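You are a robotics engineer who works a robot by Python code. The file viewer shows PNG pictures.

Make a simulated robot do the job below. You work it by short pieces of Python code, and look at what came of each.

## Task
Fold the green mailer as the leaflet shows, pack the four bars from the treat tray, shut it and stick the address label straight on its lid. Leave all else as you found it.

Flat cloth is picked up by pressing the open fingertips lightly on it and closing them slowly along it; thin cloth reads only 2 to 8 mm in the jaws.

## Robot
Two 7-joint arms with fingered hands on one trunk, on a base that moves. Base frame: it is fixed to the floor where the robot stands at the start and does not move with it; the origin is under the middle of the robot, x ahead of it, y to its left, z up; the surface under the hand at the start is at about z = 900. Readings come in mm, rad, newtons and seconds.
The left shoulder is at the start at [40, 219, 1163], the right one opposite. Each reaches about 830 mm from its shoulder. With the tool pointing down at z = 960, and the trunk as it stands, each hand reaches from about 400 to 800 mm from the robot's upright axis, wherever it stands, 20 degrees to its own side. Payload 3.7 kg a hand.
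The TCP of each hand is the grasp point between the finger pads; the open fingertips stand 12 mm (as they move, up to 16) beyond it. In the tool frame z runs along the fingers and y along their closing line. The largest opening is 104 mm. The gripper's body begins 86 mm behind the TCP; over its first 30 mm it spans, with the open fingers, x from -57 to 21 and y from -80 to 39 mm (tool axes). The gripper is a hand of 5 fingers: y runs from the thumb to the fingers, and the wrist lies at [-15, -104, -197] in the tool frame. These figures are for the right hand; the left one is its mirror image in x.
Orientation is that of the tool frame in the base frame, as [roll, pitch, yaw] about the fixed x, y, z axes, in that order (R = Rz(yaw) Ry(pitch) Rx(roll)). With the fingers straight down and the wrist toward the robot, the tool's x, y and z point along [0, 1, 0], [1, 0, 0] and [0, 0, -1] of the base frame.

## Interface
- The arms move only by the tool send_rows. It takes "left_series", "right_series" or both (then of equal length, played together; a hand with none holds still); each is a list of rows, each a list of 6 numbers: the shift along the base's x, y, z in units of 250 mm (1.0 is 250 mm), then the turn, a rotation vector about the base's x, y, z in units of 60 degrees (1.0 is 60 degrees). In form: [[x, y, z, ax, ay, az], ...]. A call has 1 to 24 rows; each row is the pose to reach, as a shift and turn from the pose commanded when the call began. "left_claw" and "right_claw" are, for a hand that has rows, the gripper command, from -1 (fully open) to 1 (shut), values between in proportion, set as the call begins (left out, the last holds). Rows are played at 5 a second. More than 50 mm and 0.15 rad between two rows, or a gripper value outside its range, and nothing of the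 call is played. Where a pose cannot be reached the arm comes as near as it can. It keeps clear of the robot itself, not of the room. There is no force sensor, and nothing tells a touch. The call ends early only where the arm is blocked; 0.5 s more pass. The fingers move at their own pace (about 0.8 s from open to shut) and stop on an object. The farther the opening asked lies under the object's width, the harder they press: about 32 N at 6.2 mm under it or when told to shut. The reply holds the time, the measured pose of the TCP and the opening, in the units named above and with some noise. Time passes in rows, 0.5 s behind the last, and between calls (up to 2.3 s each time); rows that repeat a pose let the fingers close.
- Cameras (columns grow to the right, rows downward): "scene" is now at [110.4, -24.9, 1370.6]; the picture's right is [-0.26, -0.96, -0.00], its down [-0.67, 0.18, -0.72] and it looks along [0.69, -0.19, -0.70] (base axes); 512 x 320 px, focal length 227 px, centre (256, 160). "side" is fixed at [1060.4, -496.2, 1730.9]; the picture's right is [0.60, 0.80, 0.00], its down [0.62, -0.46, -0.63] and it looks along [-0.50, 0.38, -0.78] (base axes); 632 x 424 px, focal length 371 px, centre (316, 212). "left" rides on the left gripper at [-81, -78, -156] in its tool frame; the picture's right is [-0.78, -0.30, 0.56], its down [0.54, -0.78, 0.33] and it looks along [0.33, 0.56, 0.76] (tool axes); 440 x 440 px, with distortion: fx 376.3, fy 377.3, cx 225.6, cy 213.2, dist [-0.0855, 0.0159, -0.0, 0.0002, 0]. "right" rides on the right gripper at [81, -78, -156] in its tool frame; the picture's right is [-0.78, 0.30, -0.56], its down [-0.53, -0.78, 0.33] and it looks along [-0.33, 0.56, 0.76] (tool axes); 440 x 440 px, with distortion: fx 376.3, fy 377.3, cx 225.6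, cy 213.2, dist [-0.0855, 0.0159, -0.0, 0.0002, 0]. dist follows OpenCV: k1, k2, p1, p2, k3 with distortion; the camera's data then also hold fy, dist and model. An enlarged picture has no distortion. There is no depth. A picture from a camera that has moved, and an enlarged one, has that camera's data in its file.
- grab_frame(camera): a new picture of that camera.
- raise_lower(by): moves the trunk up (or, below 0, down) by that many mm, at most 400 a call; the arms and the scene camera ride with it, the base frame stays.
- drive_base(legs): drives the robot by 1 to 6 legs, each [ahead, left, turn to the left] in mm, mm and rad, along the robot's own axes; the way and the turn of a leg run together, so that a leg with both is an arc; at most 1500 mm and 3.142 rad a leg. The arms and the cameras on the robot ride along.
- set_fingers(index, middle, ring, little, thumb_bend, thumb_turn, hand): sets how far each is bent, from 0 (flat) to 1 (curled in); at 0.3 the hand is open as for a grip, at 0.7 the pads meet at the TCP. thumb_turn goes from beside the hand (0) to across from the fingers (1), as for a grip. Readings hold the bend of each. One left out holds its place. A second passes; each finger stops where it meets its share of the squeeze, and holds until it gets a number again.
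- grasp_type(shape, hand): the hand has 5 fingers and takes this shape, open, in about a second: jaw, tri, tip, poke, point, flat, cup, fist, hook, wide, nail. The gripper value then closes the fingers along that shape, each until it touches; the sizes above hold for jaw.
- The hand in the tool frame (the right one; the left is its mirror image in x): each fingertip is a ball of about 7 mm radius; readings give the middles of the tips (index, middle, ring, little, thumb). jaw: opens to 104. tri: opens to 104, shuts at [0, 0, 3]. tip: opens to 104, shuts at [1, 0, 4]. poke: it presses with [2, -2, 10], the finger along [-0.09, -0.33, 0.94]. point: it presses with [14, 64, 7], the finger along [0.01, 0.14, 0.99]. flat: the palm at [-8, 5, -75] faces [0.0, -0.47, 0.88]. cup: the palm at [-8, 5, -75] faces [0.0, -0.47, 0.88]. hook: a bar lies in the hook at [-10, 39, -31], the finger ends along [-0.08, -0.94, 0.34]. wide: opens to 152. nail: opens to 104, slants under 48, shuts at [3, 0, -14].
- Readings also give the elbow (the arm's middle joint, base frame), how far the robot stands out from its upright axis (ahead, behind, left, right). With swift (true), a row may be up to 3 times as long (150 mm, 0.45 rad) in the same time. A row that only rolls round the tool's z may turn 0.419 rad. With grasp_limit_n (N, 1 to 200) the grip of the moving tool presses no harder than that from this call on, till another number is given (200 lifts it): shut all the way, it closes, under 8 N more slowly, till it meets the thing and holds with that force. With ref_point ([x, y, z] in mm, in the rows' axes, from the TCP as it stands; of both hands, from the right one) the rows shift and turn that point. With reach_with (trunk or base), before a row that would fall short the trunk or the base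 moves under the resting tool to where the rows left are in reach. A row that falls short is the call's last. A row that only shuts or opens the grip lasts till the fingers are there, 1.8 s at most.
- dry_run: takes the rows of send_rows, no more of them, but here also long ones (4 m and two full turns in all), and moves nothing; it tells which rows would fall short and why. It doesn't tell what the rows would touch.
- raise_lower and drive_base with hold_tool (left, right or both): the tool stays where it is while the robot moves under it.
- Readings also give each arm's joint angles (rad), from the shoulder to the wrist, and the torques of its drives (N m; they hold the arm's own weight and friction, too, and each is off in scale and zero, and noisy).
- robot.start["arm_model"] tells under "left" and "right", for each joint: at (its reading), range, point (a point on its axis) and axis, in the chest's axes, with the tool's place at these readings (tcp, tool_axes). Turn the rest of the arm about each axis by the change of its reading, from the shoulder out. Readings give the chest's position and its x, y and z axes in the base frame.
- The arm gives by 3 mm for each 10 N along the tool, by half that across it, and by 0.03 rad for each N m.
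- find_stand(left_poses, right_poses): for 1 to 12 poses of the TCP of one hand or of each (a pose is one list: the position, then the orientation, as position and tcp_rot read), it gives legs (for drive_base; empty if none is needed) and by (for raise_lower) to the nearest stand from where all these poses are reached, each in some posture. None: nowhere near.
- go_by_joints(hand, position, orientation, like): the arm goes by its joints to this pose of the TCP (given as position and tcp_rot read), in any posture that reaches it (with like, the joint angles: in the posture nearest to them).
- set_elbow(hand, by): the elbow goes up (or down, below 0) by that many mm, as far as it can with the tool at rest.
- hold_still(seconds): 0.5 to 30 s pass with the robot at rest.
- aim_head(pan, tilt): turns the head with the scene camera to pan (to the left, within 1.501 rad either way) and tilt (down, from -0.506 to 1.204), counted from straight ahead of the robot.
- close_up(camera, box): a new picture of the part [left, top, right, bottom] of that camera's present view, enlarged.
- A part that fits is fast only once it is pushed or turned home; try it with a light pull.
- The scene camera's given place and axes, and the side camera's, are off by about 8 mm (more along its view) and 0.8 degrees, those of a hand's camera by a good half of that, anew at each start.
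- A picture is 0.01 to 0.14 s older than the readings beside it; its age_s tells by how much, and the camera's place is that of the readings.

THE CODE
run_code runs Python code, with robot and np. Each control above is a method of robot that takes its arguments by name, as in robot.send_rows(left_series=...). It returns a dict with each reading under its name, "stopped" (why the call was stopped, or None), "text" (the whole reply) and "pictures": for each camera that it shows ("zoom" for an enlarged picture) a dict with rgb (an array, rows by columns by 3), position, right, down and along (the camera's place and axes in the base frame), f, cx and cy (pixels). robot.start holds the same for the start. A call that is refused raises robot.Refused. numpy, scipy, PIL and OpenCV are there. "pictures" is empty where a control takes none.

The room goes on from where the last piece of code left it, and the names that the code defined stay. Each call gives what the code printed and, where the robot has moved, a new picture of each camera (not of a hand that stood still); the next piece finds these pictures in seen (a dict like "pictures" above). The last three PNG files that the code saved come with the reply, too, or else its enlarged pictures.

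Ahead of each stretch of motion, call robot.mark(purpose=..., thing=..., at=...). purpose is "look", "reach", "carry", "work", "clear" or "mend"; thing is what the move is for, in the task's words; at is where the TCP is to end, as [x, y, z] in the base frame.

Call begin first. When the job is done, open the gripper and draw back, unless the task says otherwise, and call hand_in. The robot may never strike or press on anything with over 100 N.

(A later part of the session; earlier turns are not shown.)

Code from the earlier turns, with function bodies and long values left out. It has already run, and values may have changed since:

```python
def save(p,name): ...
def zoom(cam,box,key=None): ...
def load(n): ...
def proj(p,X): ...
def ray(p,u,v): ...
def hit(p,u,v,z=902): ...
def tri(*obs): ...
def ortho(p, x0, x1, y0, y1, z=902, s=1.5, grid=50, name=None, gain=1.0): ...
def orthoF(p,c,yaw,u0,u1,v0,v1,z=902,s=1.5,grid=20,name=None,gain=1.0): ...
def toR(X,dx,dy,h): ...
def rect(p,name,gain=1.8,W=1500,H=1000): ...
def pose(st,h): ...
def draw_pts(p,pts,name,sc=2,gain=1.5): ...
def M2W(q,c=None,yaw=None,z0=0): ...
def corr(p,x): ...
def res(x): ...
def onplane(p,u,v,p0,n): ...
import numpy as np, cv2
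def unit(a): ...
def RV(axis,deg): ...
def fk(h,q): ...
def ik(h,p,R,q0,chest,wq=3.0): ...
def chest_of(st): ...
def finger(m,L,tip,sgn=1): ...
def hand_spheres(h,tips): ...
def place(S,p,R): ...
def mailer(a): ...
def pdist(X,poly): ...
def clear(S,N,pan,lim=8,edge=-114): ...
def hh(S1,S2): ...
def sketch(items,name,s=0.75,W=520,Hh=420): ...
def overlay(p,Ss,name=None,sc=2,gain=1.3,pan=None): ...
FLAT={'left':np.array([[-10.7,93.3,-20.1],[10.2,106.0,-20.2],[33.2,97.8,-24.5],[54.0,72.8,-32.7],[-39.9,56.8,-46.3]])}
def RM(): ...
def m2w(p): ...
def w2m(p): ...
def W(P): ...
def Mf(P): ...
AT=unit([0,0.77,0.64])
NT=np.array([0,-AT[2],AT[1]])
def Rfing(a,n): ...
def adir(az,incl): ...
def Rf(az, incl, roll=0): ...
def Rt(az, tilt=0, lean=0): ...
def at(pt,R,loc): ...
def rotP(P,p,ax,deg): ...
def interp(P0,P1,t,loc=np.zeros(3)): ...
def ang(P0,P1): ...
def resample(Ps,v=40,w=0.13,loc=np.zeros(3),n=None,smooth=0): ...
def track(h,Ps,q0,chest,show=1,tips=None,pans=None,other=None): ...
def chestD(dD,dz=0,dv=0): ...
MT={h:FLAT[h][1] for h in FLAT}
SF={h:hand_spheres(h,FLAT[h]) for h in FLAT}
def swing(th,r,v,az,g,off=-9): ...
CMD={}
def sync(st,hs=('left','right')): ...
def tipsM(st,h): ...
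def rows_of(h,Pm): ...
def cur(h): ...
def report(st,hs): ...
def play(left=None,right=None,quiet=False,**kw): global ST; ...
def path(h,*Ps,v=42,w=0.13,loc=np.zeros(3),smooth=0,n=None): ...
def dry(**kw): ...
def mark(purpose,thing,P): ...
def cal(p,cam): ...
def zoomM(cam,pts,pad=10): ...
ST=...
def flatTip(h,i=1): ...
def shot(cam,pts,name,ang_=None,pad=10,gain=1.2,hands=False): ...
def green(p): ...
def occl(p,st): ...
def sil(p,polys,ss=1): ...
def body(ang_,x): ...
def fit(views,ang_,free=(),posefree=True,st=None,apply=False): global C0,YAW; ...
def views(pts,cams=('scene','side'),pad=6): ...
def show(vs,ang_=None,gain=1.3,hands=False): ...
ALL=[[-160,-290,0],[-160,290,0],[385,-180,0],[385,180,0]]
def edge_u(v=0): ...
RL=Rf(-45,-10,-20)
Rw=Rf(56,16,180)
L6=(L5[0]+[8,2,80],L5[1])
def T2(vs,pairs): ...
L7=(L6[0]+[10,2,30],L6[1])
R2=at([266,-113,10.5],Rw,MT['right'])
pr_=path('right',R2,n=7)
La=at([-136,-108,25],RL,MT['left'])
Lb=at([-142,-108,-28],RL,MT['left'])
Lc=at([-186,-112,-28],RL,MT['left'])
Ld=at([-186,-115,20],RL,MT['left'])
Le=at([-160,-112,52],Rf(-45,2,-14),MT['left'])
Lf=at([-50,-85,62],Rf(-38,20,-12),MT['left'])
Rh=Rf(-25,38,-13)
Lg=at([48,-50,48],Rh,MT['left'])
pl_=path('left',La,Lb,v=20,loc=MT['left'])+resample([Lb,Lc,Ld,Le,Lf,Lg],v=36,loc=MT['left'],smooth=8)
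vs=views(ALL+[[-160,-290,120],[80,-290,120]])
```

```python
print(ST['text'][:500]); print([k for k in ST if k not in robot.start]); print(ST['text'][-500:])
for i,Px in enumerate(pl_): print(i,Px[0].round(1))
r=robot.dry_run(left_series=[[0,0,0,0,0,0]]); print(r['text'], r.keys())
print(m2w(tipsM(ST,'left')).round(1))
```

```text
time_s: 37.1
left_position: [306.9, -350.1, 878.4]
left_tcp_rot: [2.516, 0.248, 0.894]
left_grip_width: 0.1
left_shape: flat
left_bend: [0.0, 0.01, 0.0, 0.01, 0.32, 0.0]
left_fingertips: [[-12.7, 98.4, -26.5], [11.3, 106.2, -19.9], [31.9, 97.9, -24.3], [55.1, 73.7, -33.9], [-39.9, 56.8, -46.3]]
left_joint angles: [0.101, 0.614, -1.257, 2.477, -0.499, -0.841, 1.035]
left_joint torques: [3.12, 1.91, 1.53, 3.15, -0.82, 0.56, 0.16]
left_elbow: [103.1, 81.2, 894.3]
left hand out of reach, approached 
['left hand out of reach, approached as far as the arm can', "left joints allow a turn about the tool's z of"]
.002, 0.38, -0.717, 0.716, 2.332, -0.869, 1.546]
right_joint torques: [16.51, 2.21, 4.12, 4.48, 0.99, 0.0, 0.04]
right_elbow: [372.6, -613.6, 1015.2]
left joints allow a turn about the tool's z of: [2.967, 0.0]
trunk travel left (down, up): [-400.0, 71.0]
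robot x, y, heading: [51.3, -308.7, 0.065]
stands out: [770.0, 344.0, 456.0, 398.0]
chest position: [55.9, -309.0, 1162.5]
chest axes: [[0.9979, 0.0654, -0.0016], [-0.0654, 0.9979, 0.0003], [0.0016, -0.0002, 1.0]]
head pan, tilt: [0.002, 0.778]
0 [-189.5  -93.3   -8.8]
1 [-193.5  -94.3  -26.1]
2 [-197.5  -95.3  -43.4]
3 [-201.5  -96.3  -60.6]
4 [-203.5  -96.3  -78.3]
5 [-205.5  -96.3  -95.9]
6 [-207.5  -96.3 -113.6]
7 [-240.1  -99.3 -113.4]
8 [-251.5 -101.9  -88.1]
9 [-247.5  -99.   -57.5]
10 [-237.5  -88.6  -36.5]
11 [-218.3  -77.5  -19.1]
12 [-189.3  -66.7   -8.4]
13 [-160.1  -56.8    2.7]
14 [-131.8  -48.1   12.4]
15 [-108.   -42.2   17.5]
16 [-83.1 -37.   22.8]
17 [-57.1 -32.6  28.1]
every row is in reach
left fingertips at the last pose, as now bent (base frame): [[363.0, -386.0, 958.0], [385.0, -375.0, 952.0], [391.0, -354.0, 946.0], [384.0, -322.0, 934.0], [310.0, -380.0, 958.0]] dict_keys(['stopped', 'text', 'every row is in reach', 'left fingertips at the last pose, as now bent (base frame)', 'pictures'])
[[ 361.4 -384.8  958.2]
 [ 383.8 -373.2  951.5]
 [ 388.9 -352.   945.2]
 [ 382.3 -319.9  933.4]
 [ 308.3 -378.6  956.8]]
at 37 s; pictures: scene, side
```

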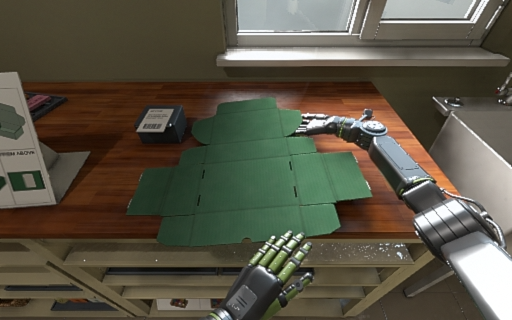

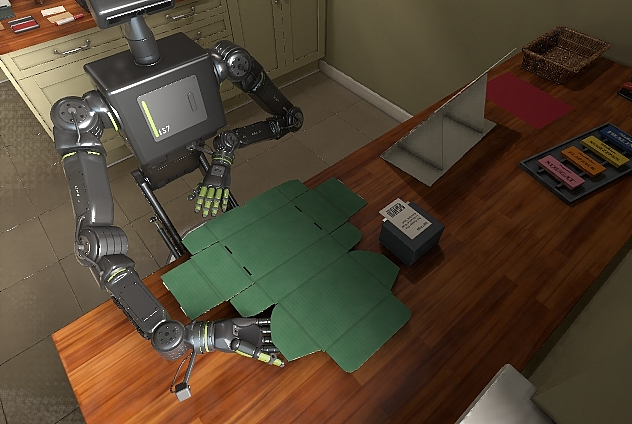

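```python
lib5=r'''
def resync(h,rot=True):
    r=robot.dry_run(**{h+'_series':[[0,0,0,0,0,0]]})
    k=[k for k in r if 'fingertips at the last' in k][0]
    T=np.array(r[k],float); R=pose(ST,h)[1] if rot else CMD[h][1]
    new=(T-np.array(ST[h+'_fingertips'])@R.T).mean(0)
    print('resync',h,(new-CMD[h][0]).round(1)); CMD[h]=(new,R)
def play(left=None,right=None,quiet=False,**kw):
    global ST
    seq={h:list(x) for h,x in (('left',left),('right',right)) if x}
    n=max(len(x) for x in seq.values())
    for h in seq: seq[h]+=[seq[h][-1]]*(n-len(seq[h]))
    nch=int(np.ceil(n/24)); k=int(np.ceil(n/nch))
    for i in range(0,n,k):
        args={h+'_series':rows_of(h,seq[h][i:i+k]) for h in seq}
        if i==0: args.update(kw)
        r=robot.send_rows(**args); ST=r
        odd=[k_ for k_ in r if k_ not in robot.start and 'joints allow' not in k_]
        if odd: print('NOTE',[(k_,r[k_]) for k_ in odd])
        if r['stopped'] or any('reach' in k_ or 'short' in k_ or 'block' in k_ for k_ in odd):
            print('STOPPED',r['stopped'])
            for h in seq: resync(h)
            report(r,seq.keys()); return False
        for h in seq: CMD[h]=W(seq[h][i:i+k][-1])
    if not quiet: report(ST,seq.keys())
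    return True
'''
exec(lib5)
resync('left'); resync('right',rot=False)
Lf=at([-50,-90,66],Rf(-38,16,-12),MT['left']); Lg=at([50,-48,62],Rf(-27,34,-13),MT['left']); Lh=at([56,-45,25],Rh,MT['left']); Li=at([56,-45,3],Rh,MT['left'])
pl_=path('left',Lf,Lg,Lh,v=36,loc=MT['left'],smooth=6)+resample([Lh,Li],v=8)
track('left',pl_,ST['left_joint angles'],chest_of(ST),show=2)
mark('work','mailer base, hold it down',Li)
play(left=pl_)
vs=views(ALL+[[385,-100,120]]); AN=fit(vs,{'B':15,'fR':5},free=['B','lid','fR','tuck'],apply=True); show(vs,AN)
```

```text
resync left [-160.8  -60.9  -49.1]
resync right [-0.2 -0.6  0. ]
0 e2/0.00 [ 0.2  0.6 -1.2  2.5 -0.3 -1.   0.9] m0.04(j4) elb [-365.  353.   -9.] wr [-312.   83.   93.] 
2 e0/0.00 [ 0.4  0.5 -1.   2.4  0.1 -1.3  0.9] m0.07(j4) elb [-297.  331.    6.] wr [-253.   76.  144.] 
4 e0/0.00 [ 0.6  0.4 -0.9  2.3  0.4 -1.5  0.9] m0.21(j4) elb [-240.  309.   33.] wr [-191.   67.  192.] 
6 e0/0.00 [ 0.8  0.4 -0.9  2.1  0.5 -1.6  1. ] m0.40(j4) elb [-212.  298.   55.] wr [-138.   51.  195.] 
8 e0/0.00 [ 0.8  0.4 -1.   2.1  0.5 -1.5  1. ] m0.42(j4) elb [-213.  307.   58.] wr [-138.   51.  180.] 
9 e0/0.00 [ 0.8  0.4 -1.   2.1  0.5 -1.5  1. ] m0.42(j4) elb [-214.  311.   59.] wr [-138.   51.  173.] 
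left tcp [-49.3 -28.5 -12.2] dev [-0.2 -0.9  4.7] rot [-0.2 -1.3  0.1] w 0.1 q [ 0.7   0.37 -0.95  2.12  0.42 -1.56  0.94] elb [-228.  298.   42.]
   tips [[41.6, -63.8, 20.0], [57.5, -46.1, 11.6], [56.1, -22.4, 12.6], [37.6, 8.4, 14.5], [-5.8, -74.0, 42.6]] bend [0.0, 0.0, 0.0, 0.01, 0.32, 0.0]
shift [14.34  5.48  2.2 ] {'B': 13.2, 'lid': 1.8, 'fR': 14.2, 'tuck': -0.4}
C0 [ 537.6 -247.4] yaw 6.68
at 40 s; pictures: scene, left, side, o1.png, o2.png
```

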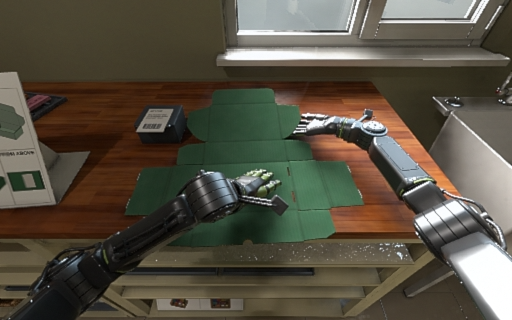

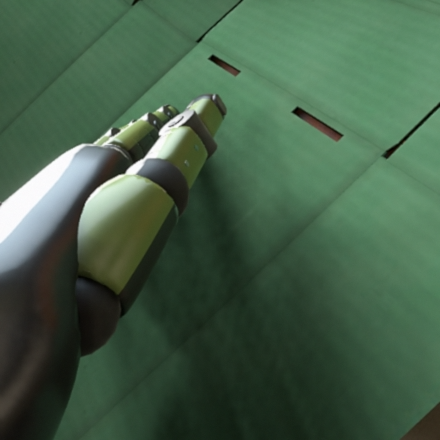

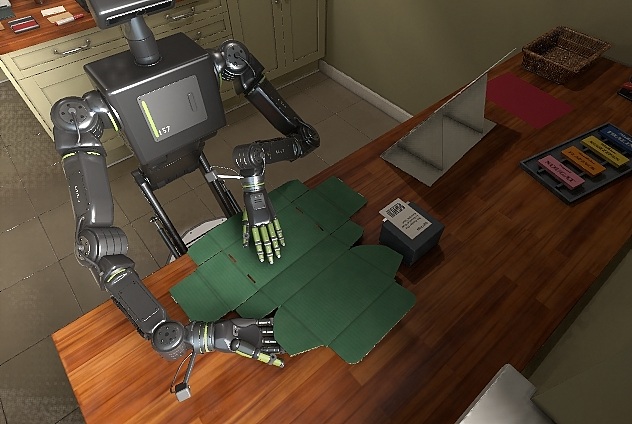

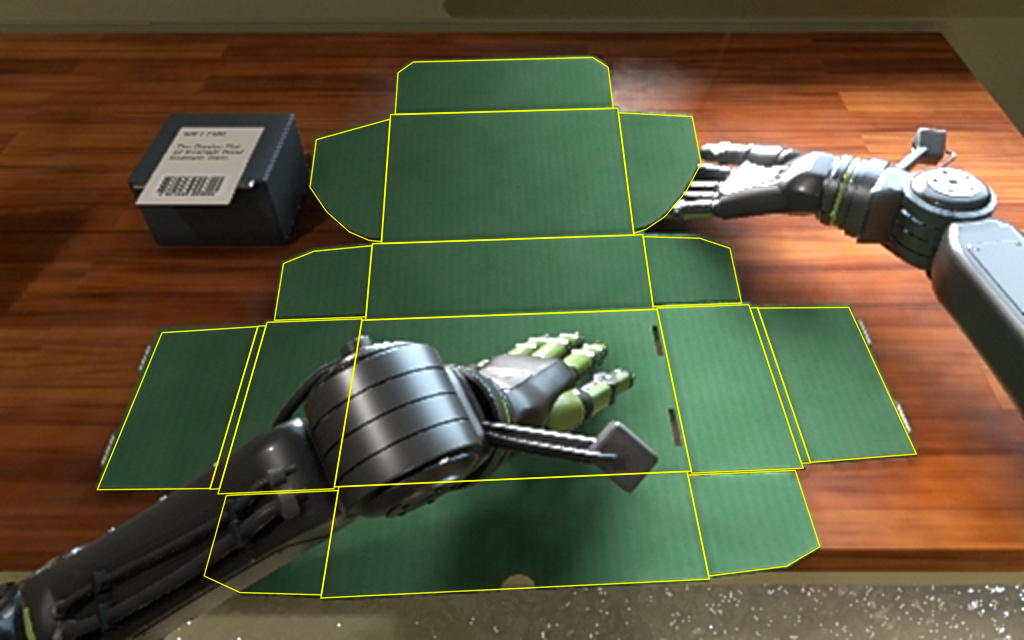

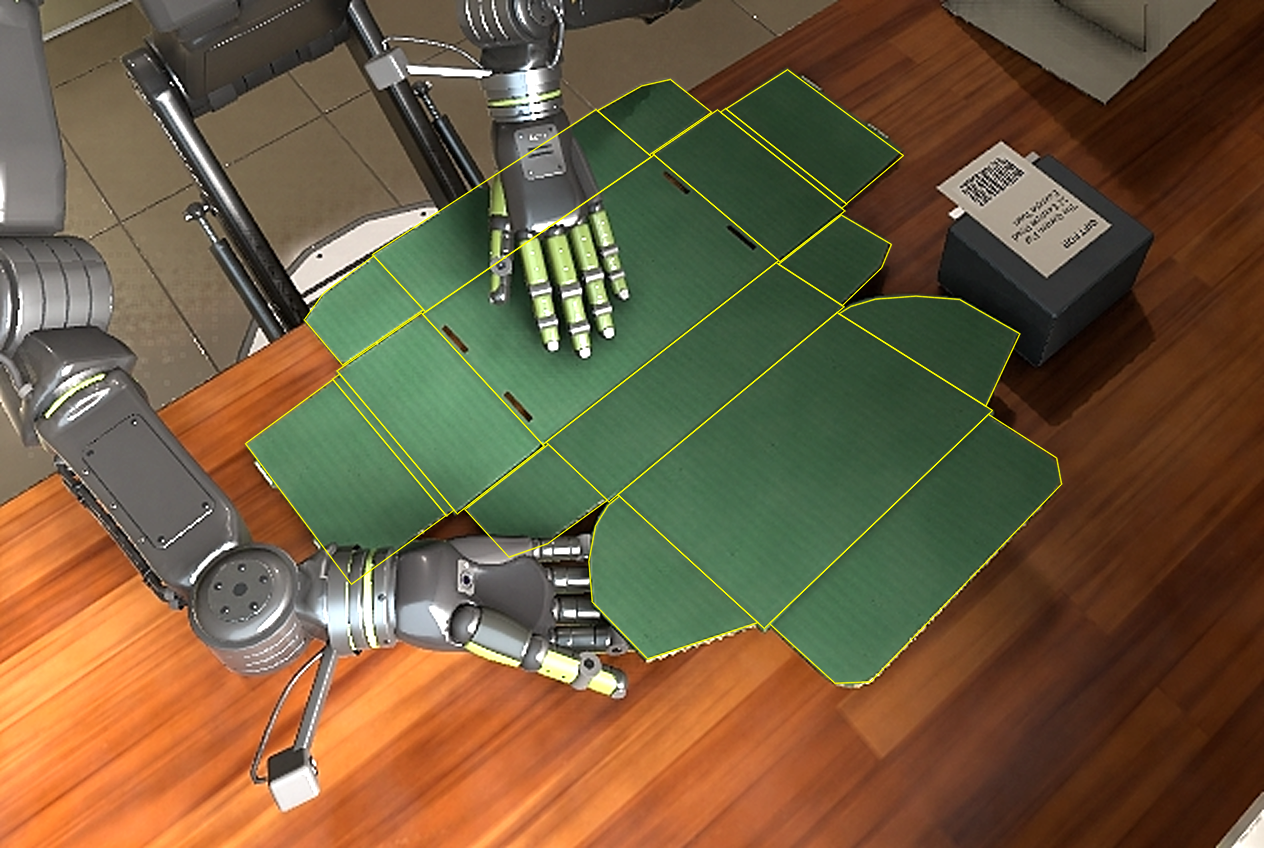

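```python
SR,NR=hand_spheres('right',ST['right_fingertips']); SLh=place(hand_spheres('left',ST['left_fingertips'])[0],*Mf(pose(ST,'left')))
Pc=cur('right'); Pw=rotP(Pc,[79.5,0,0],[0,-1,0],-13.2); a=Pw[1]@AT
print('tip in wall frame',(Pw[0]+Pw[1]@MT['right']).round(1),'az',np.degrees(np.arctan2(a[1],a[0])),'incl',-np.degrees(np.arcsin(a[2])),'n',(Pw[1]@NT).round(2))
print(clear(place(SR,*Pc),NR,mailer(AN),lim=12))
def touch_swing(th,r,v,az,g,fR=10,roll=180):
    pan=mailer({'B':th,'fR':fR})
    for off in np.arange(-60,10,0.5):
        Px=rotP(at([79.5+r,v,off],Rf(az,g,roll),MT['right']),[79.5,0,0],[0,-1,0],th); S=place(SR,*Px)
        if min((pdist(S[:,:3],pan[k])-S[:,3]).min() for k in ('lid','fR'))<1.5: break
    return Px,pan,off
KS=[(20,172,-118,56,16),(32,168,-112,60,11),(48,158,-104,68,7),(68,146,-98,80,4),(90,136,-95,92,2),(115,132,-95,98,2)]
R_=[touch_swing(*k,roll=174) for k in KS]; print([x[2] for x in R_])
Ps=[x[0] for x in R_]; pans=[x[1] for x in R_]
track('right',Ps,ST['right_joint angles'],chest_of(ST),tips=ST['right_fingertips'],pans=pans,other=SLh)
for th in (115,125,135): print(th,clear(SLh,SF['left'][1],{k:v for k,v in mailer({'B':th}).items() if k!='base'},lim=40))
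sketch([(pans[i],[(place(SR,*Ps[i]),(200,0,0)),(SLh,(0,0,200))]) for i in (0,2,5)],'o1.png',s=0.62)
```

```text
tip in wall frame [ 247.5 -128.8  -28.1] az 57.72852455016634 incl 23.453451078458606 n [0.38 0.22 0.9 ]
['lid:litT 7', 'fR:litT -1', 'table:midT 4']
[np.float64(-47.5), np.float64(-43.5), np.float64(-43.5), np.float64(-44.5), np.float64(-47.0), np.float64(-49.0)]
0 e0/0.00 [ 1.   0.2 -0.5  0.4  2.4 -1.1  0.9] m0.36(j4) elb [-191. -301.  112.] wr [  89. -335.   32.] ['eBR:palm 2', 'fR:th -0', 'iR:wrist 3', 'table:wrist -24'] hh 159
1 e5/0.03 [ 1.1  0.2 -0.4  0.1  2.4 -1.4  0.6] m0.10(j4) elb [-174. -286.  139.] wr [  91. -342.   25.] ['eBR:palm 7', 'fR:th -0', 'table:wrist -34'] hh 153
2 e14/0.07 [ 1.1  0.2 -0.5  0.1  2.5 -1.6  0.4] m0.10(j4) elb [-172. -292.  147.] wr [  94. -353.   39.] ['fR:th -0', 'table:wrist -25'] hh 142
3 e16/0.08 [ 1.2  0.2 -0.6  0.1  2.4 -1.8  0.1] m0.10(j4) elb [-165. -300.  170.] wr [ 107. -368.   85.] ['fR:th -0'] hh 132
4 e0/0.00 [ 1.3  0.3 -0.7  0.3  2.3 -1.9 -0.2] m0.12(j6) elb [-167. -318.  182.] wr [ 119. -370.  141.] ['fR:th -0'] hh 123
5 e0/0.00 [ 0.9  0.6 -0.6  1.1  2.2 -1.6 -0.3] m0.44(j6) elb [-240. -402.  117.] wr [  47. -368.  168.] ['fR:th -0'] hh 104
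115 ['F:th 28', 'B:midT 22', 'lid:lit 39', 'table:midT 5']
125 ['F:th 28', 'B:ringT 17', 'lid:lit 25', 'tuck:wrist 36', 'table:midT 5']
135 ['F:th 28', 'B:ringT 11', 'lid:lit 11', 'tuck:wrist -14', 'table:midT 5']
at 40 s; pictures: o1.png
```

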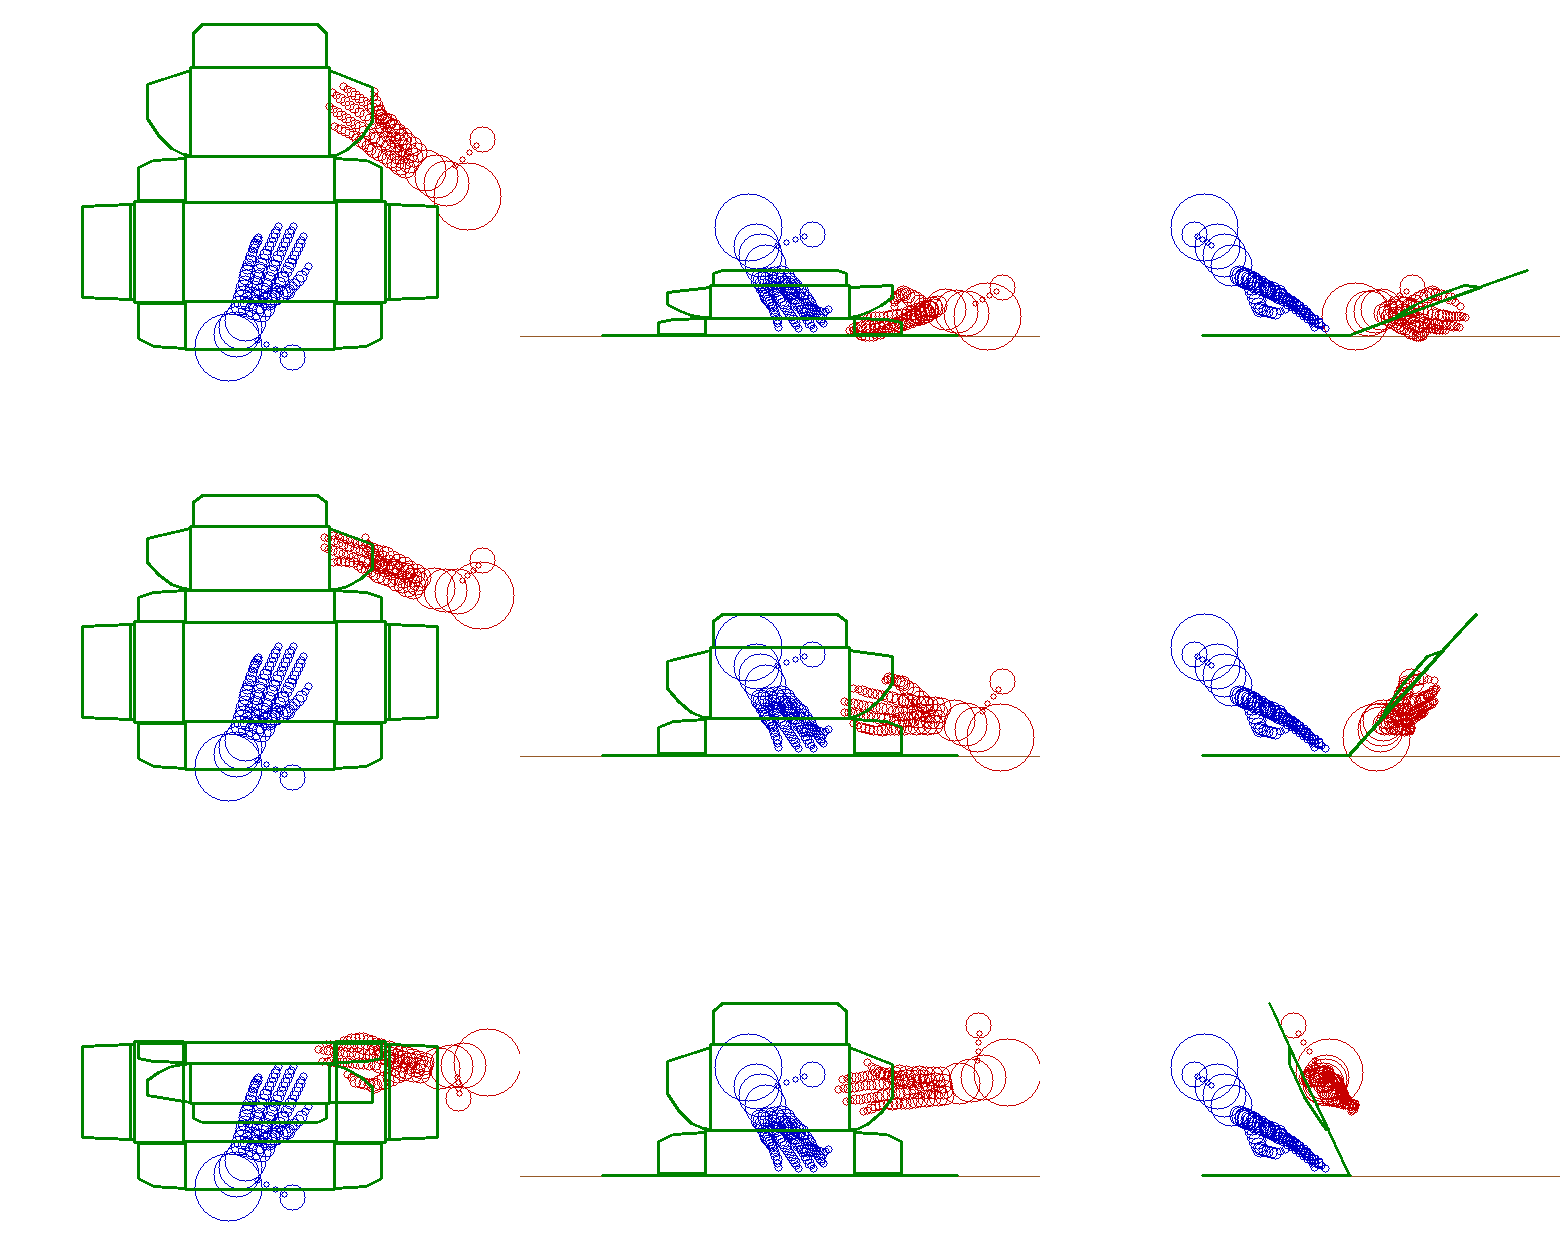

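```python
lib6=r'''
def finger(m,L,tip,sgn=1):
    d=tip-m; D=np.linalg.norm(d)
    def shape(c):
        an=np.array([0,c,c*1.7]); return np.cumsum(np.c_[L*np.cos(an),L*np.sin(an)],0)
    cs=np.linspace(0,1.7,120); ds=np.array([np.linalg.norm(shape(c)[-1]) for c in cs])
    P2=shape(cs[np.argmin(abs(ds-D))]); P2=P2*D/np.linalg.norm(P2[-1])
    e1=unit(P2[-1]); e2=np.array([-e1[1],e1[0]])
    E1=d/D; E2=unit(np.cross([1,0,0],E1))*sgn; k=1
    if sgn<0:
        w=np.clip(tip[0]/38,0,1); E2=E2*(1-w)+np.array([-1,0,0])*w; E2=unit(E2-E1*(E2@E1)); k=1-0.45*w
    return np.array([m]+[m+E1*(p@e1)+E2*(p@e2)*k for p in P2])
'''
exec(lib6)
SF={h:hand_spheres(h,FLAT[h]) for h in FLAT}
SR,NR=hand_spheres('right',ST['right_fingertips']); SLh=place(hand_spheres('left',ST['left_fingertips'])[0],*Mf(pose(ST,'left')))
vs=views([[100,-330,0],[300,-330,100],[300,-100,0],[100,-100,100]]); show(vs,hands=True)
KS=[(22,170,-122,58,21),(34,166,-116,62,17),(50,156,-108,68,13),(70,146,-102,78,9),(90,136,-98,90,6),(115,132,-98,97,5)]
R_=[touch_swing(*k,roll=174,fR=14) for k in KS]; print([x[2] for x in R_])
Ps=[x[0] for x in R_]; pans=[x[1] for x in R_]
track('right',Ps,ST['right_joint angles'],chest_of(ST),tips=ST['right_fingertips'],pans=pans,other=SLh);
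```

```text
[np.float64(-23.5), np.float64(-22.0), np.float64(-24.5), np.float64(-23.5), np.float64(-23.5), np.float64(-24.5)]
0 e0/0.00 [ 0.9  0.4 -0.6  0.8  2.3 -1.   1.1] m0.57(j5) elb [-213. -338.   97.] wr [  80. -338.   79.] ['fR:idx -0'] hh 153
1 e0/0.00 [ 0.9  0.3 -0.4  0.7  2.3 -1.2  0.8] m0.56(j5) elb [-212. -327.   92.] wr [  80. -347.   68.] ['eBR:lit 6', 'lid:litT 8', 'fR:thT -0'] hh 145
2 e0/0.00 [ 1.   0.3 -0.3  0.6  2.3 -1.5  0.5] m0.55(j6) elb [-203. -318.  100.] wr [  85. -355.   62.] ['eBR:lit 4', 'fR:th -0', 'table:wrist 7'] hh 132
3 e0/0.00 [ 1.   0.3 -0.4  0.6  2.2 -1.7  0.2] m0.31(j6) elb [-197. -325.  115.] wr [  92. -367.   86.] ['lid:idxT 4', 'fR:th -0'] hh 119
4 e0/0.00 [ 1.   0.4 -0.4  0.9  2.2 -1.7  0. ] m0.29(j6) elb [-216. -355.  107.] wr [  76. -372.  131.] ['lid:idx 3', 'fR:th -0'] hh 105
5 e0/0.00 [ 0.7  0.5 -0.4  1.3  2.1 -1.6 -0.2] m0.43(j6) elb [-269. -393.   72.] wr [  14. -371.  147.] ['lid:idx 4', 'fR:th -0'] hh 86
at 40 s; pictures: o1.png, o2.png
```

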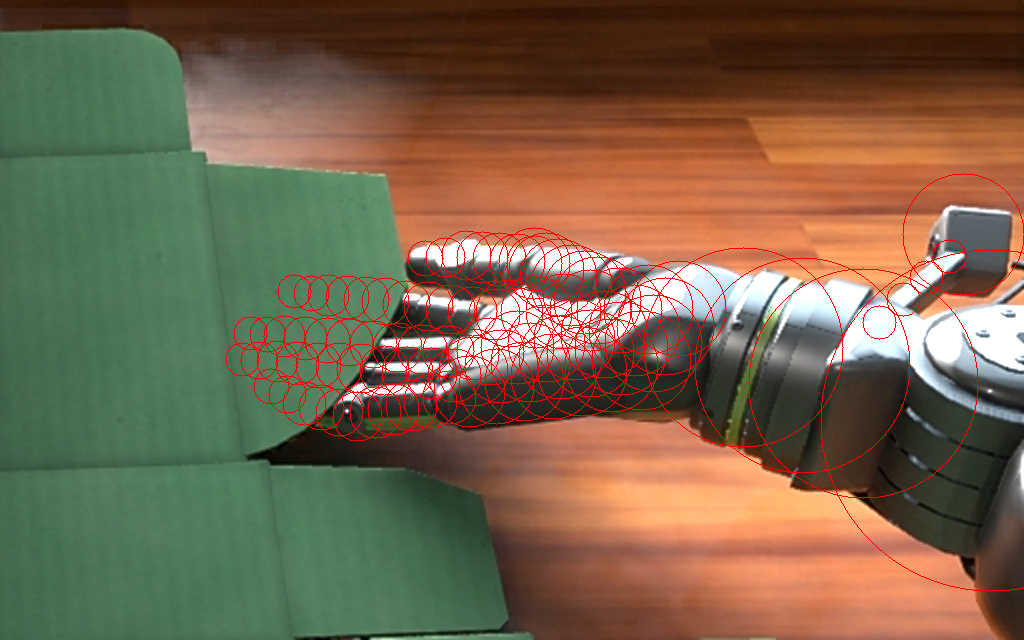

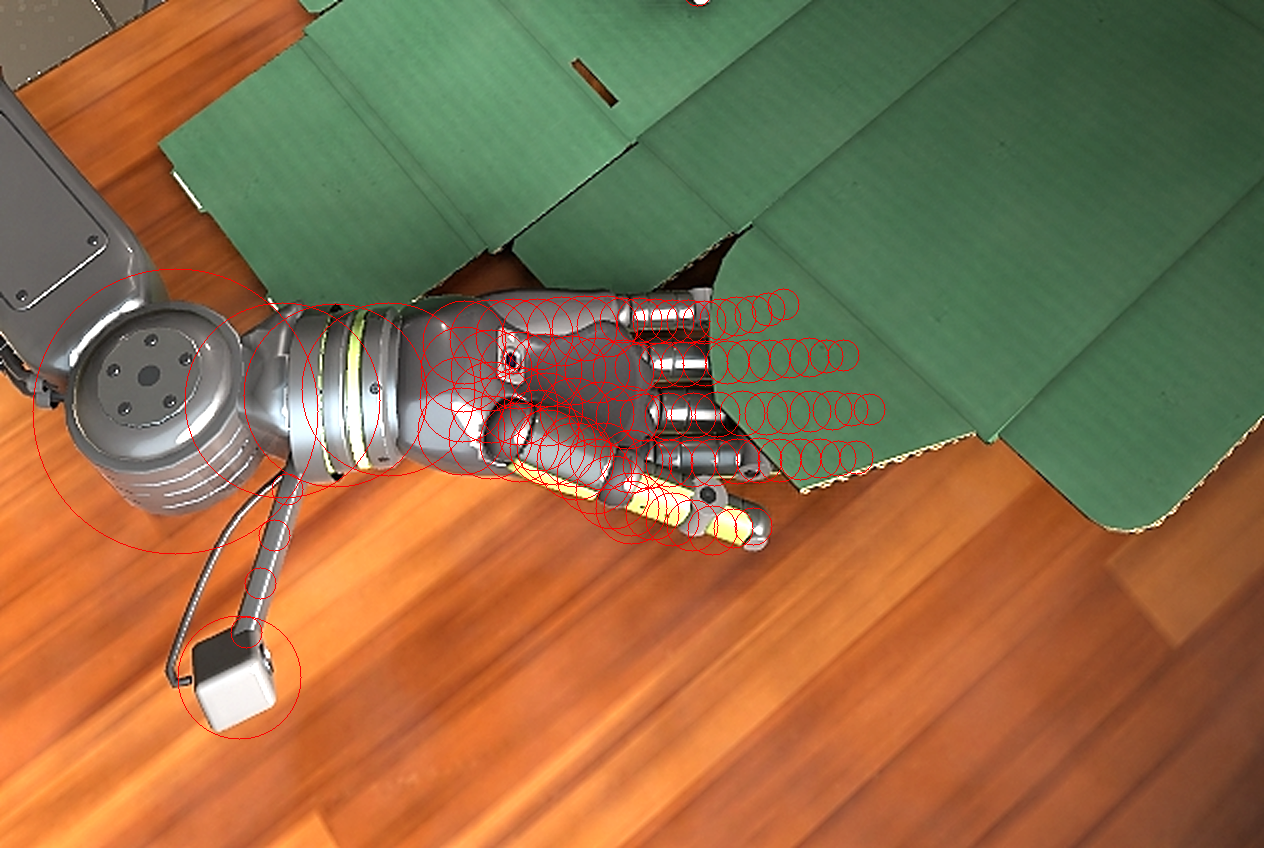

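```python
KS=[(22,172,-122,58,21),(34,170,-116,62,18),(50,164,-108,69,14),(70,152,-102,79,9),(90,138,-98,90,6)]
R_=[touch_swing(*k,roll=181,fR=14) for k in KS]; print([x[2] for x in R_])
Ps=[x[0] for x in R_]; pans=[x[1] for x in R_]
track('right',Ps,ST['right_joint angles'],chest_of(ST),tips=ST['right_fingertips'],pans=pans,other=SLh)
pr_=path('right',*Ps,v=16,w=0.09,loc=MT['right'],smooth=6); print(len(pr_)); dry(right=pr_)
mark('work','mailer back wall, fold it up',Ps[-1])
play(right=pr_); report(ST,['left'])
UP=[[-160,-290,0],[-160,290,0],[160,-290,0],[160,290,0],[120,-110,320],[120,110,320],[0,-110,320],[0,110,320]]
vs=views(UP); AN=fit(vs,{'B':88,'fR':14},free=['B','lid','fR','tuck'],apply=True); show(vs,AN)
```

```text
[np.float64(-24.0), np.float64(-22.0), np.float64(-20.5), np.float64(-17.5), np.float64(-17.5)]
0 e0/0.00 [ 0.9  0.3 -0.6  0.7  2.3 -1.   1.2] m0.56(j5) elb [-211. -336.   99.] wr [  81. -338.   80.] ['lid:litT 4', 'fR:ring -0'] hh 153
1 e0/0.00 [ 0.9  0.3 -0.4  0.7  2.3 -1.1  1. ] m0.56(j5) elb [-212. -328.   93.] wr [  81. -345.   75.] ['lid:litT 3', 'fR:litT -0'] hh 148
2 e0/0.00 [ 1.   0.3 -0.3  0.6  2.3 -1.4  0.7] m0.57(j5) elb [-204. -322.  101.] wr [  86. -356.   77.] ['lid:litT 3', 'fR:litT -0'] hh 136
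3 e0/0.00 [ 1.   0.3 -0.4  0.6  2.2 -1.7  0.4] m0.34(j6) elb [-201. -330.  111.] wr [  90. -368.   98.] ['lid:idxT 1', 'fR:th -0'] hh 119
4 e0/0.00 [ 0.9  0.4 -0.4  0.9  2.2 -1.7  0.2] m0.30(j6) elb [-222. -358.  100.] wr [  70. -372.  133.] ['lid:idx -0', 'fR:idx -0'] hh 100
20
every row is in reach
right fingertips at the last pose, as now bent (base frame): [[639.0, -343.0, 1060.0], [644.0, -332.0, 1037.0], [643.0, -342.0, 1015.0], [639.0, -367.0, 993.0], [636.0, -388.0, 1088.0]]
right tcp [   5.7 -158.8  149.4] dev [-1.5 -1.2 -0.3] rot [ 0.4 -0.5  0.3] w 0.0 q [ 0.94  0.47 -0.54  0.94  2.3  -1.65  0.15] elb [-226. -375.  108.]
   tips [[86.9, -107.4, 160.5], [95.0, -98.1, 138.4], [91.8, -107.1, 115.9], [83.3, -130.4, 92.9], [79.7, -153.7, 191.9]] bend [0.01, 0.0, 0.0, 0.01, 0.19, 0.0]
left tcp [-64.7 -32.8 -14.9] dev [-0.  -2.2  2. ] rot [-0.1 -1.3 -0.1] w 0.1 q [ 0.7   0.37 -0.95  2.12  0.43 -1.56  0.94] elb [-229.  301.   40.]
   tips [[24.6, -72.0, 17.2], [40.6, -53.6, 7.6], [39.3, -29.9, 7.7], [25.0, -0.7, 13.4], [-23.2, -80.3, 39.7]] bend [0.0, 0.0, 0.0, 0.0, 0.32, 0.0]
shift [-2.52  1.28 -0.11] {'B': 79.2, 'lid': 20.6, 'fR': 4.0, 'tuck': -15.4}
C0 [ 534.9 -246.4] yaw 6.58
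at 44 s; pictures: scene, right, side, o1.png, o2.png
```

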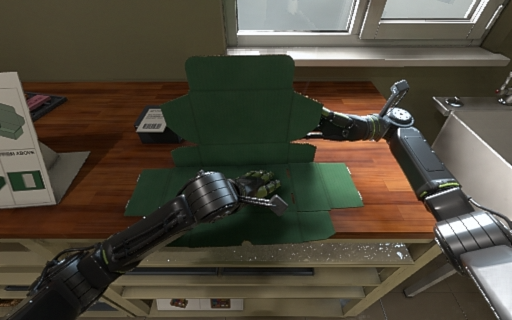

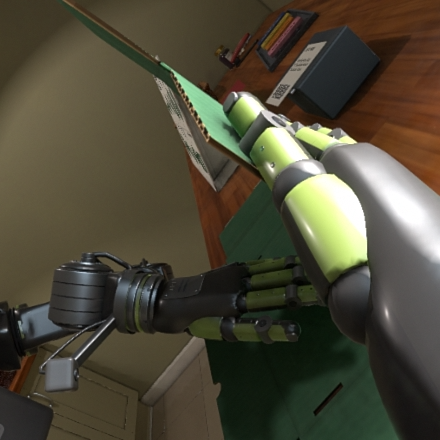

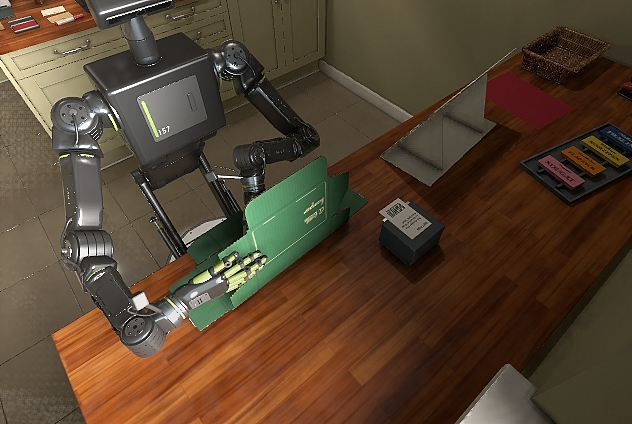

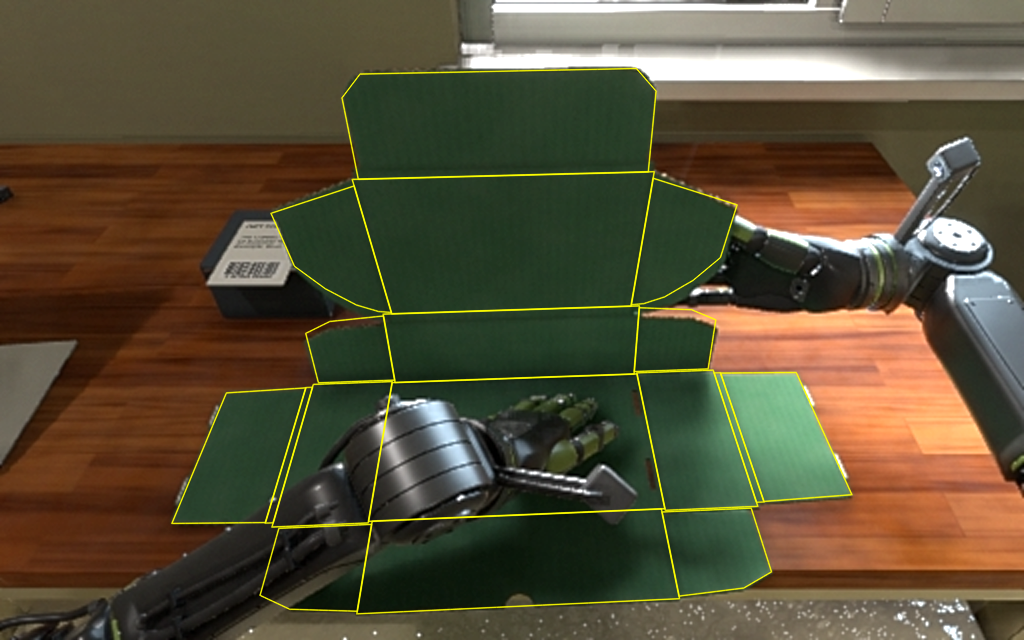

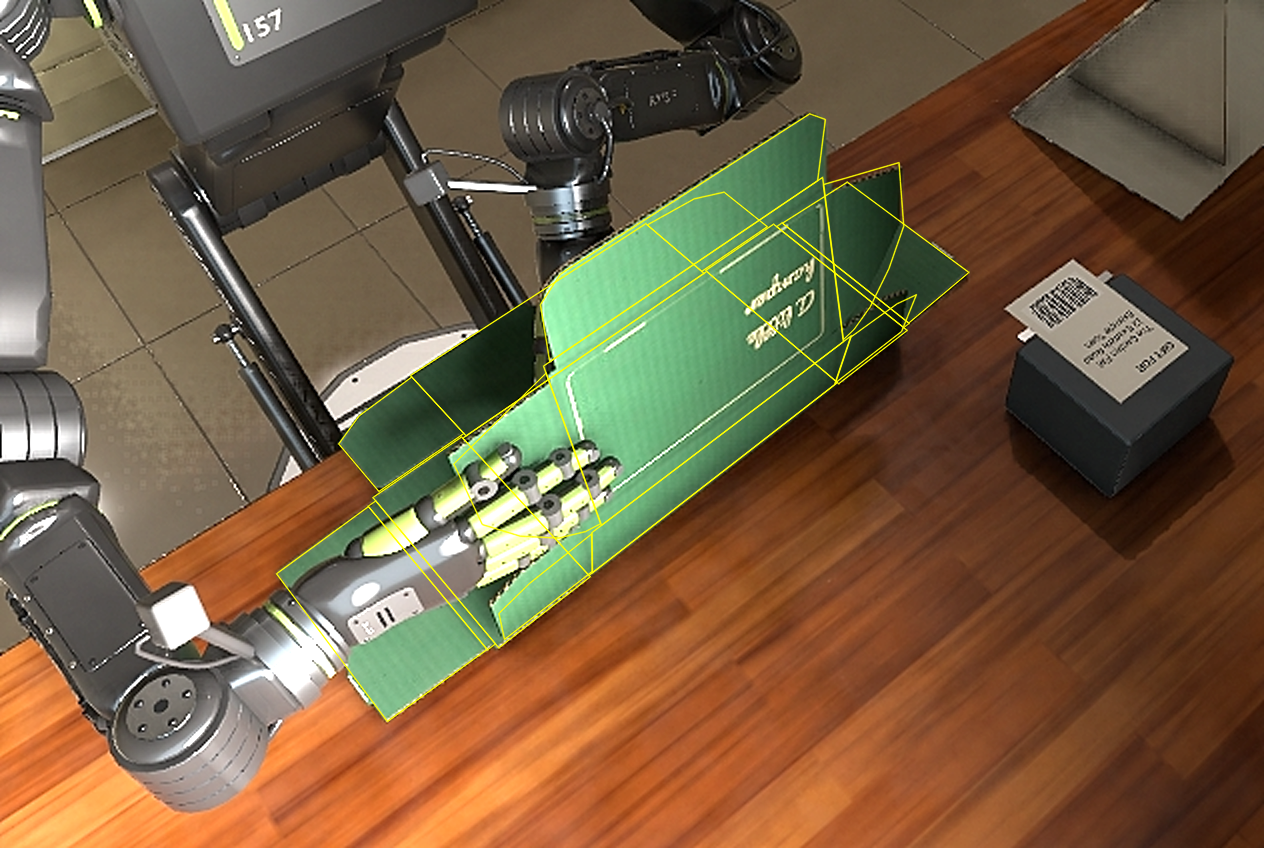

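```python
vs=views([[80,-200,0],[80,200,0],[40,-200,230],[40,200,230],[60,-110,320],[60,110,320]]); 
vr=cal(robot.grab_frame(camera='right')['pictures']['right'],'right')
for a0 in ({'B':84,'lid':10,'fR':10},):
    A2=fit(vs+[vr],a0,free=['B','lid','fR','tuck'],posefree=False)
show(vs+[vr],A2,gain=1.6)
```

```text
shift [0. 0. 0.] {'B': 83.3, 'lid': 11.7, 'fR': 11.7, 'tuck': -4.6}
at 44 s; pictures: o1.png, o2.png, o3.png
```

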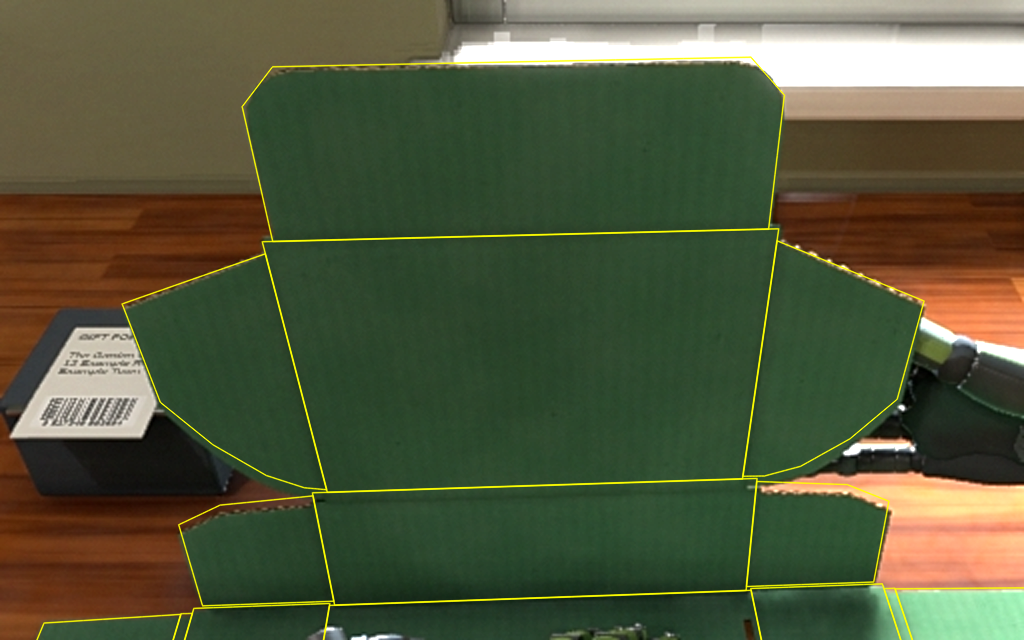

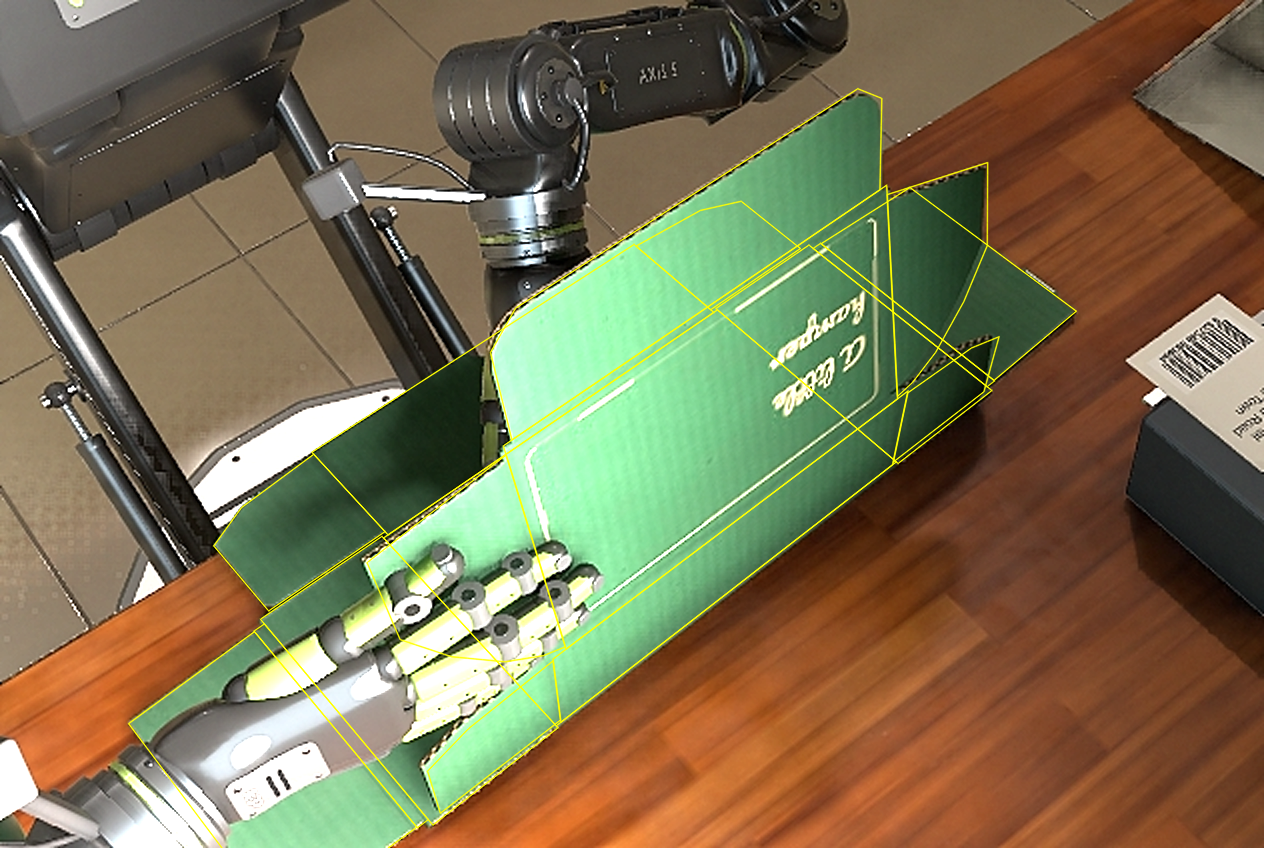

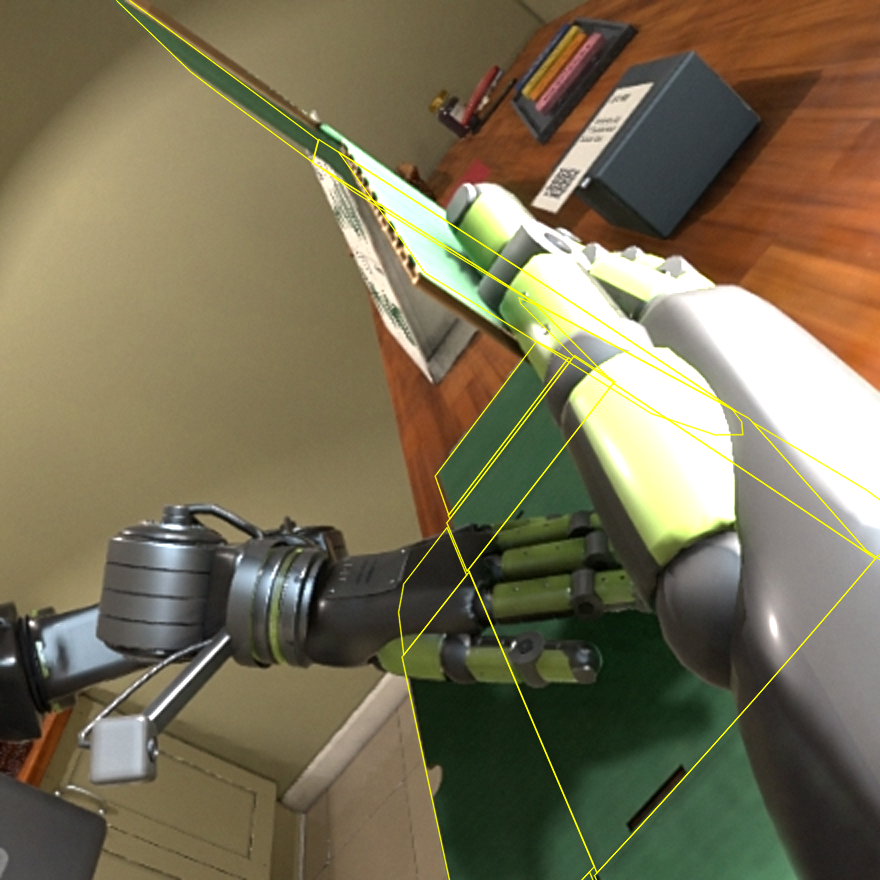

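```python
Pb=rotP(at([79.5+72,-100,-48],Rf(104,8,180),MT['right']),[79.5,0,0],[0,-1,0],86)
Pa=(cur('right')[0]+[22,0,-6],cur('right')[1])
pr_=path('right',Pa,Pb,v=18,loc=MT['right'],smooth=4)
track('right',pr_,ST['right_joint angles'],chest_of(ST),tips=ST['right_fingertips'],pans=mailer({'B':80}),show=1); dry(right=pr_)
```

```text
0 e0/0.00 [ 1.   0.4 -0.6  0.8  2.3 -1.7  0.1] m0.30(j6) elb [-204. -359.  123.] wr [  89. -373.  129.] ['eBR:litT 7', 'lid:idxT -7', 'fR:idx -10']
1 e0/0.00 [ 1.1  0.4 -0.6  0.7  2.2 -1.7  0.1] m0.29(j6) elb [-197. -354.  131.] wr [  96. -373.  129.] ['lid:idx 4', 'fR:thT -9']
2 e0/0.00 [ 1.1  0.4 -0.6  0.7  2.2 -1.7  0.1] m0.31(j6) elb [-195. -355.  136.] wr [  98. -370.  131.] ['fR:th -12']
3 e0/0.00 [ 1.1  0.4 -0.7  0.7  2.1 -1.7  0.1] m0.33(j6) elb [-193. -355.  140.] wr [ 100. -366.  132.] ['fR:th -7']
every row is in reach
right fingertips at the last pose, as now bent (base frame): [[671.0, -334.0, 992.0], [677.0, -330.0, 968.0], [675.0, -344.0, 949.0], [667.0, -374.0, 933.0], [668.0, -371.0, 1034.0]]
at 44 s; pictures: scene, side
```

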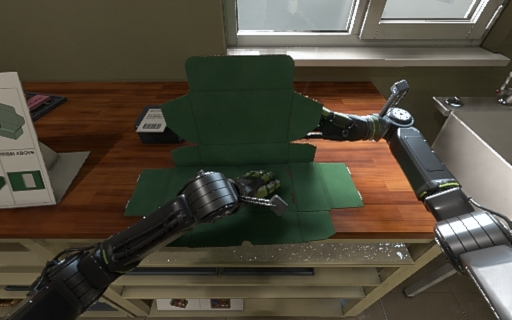

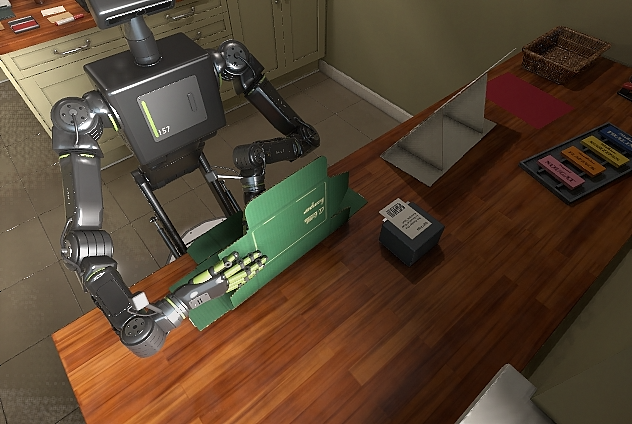

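```python
mark('reach','mailer back wall, from behind',Pb)
play(right=pr_)
UP=[[-160,-290,0],[-160,290,0],[160,-290,0],[160,290,0],[200,-110,300],[200,110,300],[0,-110,320],[0,110,320]]
vs=views([[80,-200,0],[80,200,0],[80,-200,230],[80,200,230],[140,-110,320],[140,110,320],[60,-110,320]]); 
vr=cal(robot.grab_frame(camera='right')['pictures']['right'],'right')
AN=fit(vs,{'B':76,'lid':0,'fR':5},free=['B','lid','fR'],posefree=False); show(vs+[vr],AN,gain=1.6)
```

```text
right tcp [  41.8 -152.7   98.4] dev [-0.5 -0.5  0. ] rot [0.1 0.2 0.1] w 0.0 q [ 1.07  0.41 -0.66  0.72  2.1  -1.67  0.12] elb [-194. -357.  133.]
   tips [[124.6, -103.1, 91.8], [131.5, -99.9, 67.6], [126.7, -114.1, 48.4], [118.0, -142.0, 33.3], [117.9, -140.8, 131.6]] bend [0.01, 0.0, 0.0, 0.0, 0.7, 0.0]
shift [0. 0. 0.] {'B': 80.3, 'lid': -4.0, 'fR': 31.7}
at 46 s; pictures: scene, right, side, o1.png, o2.png, o3.png
```

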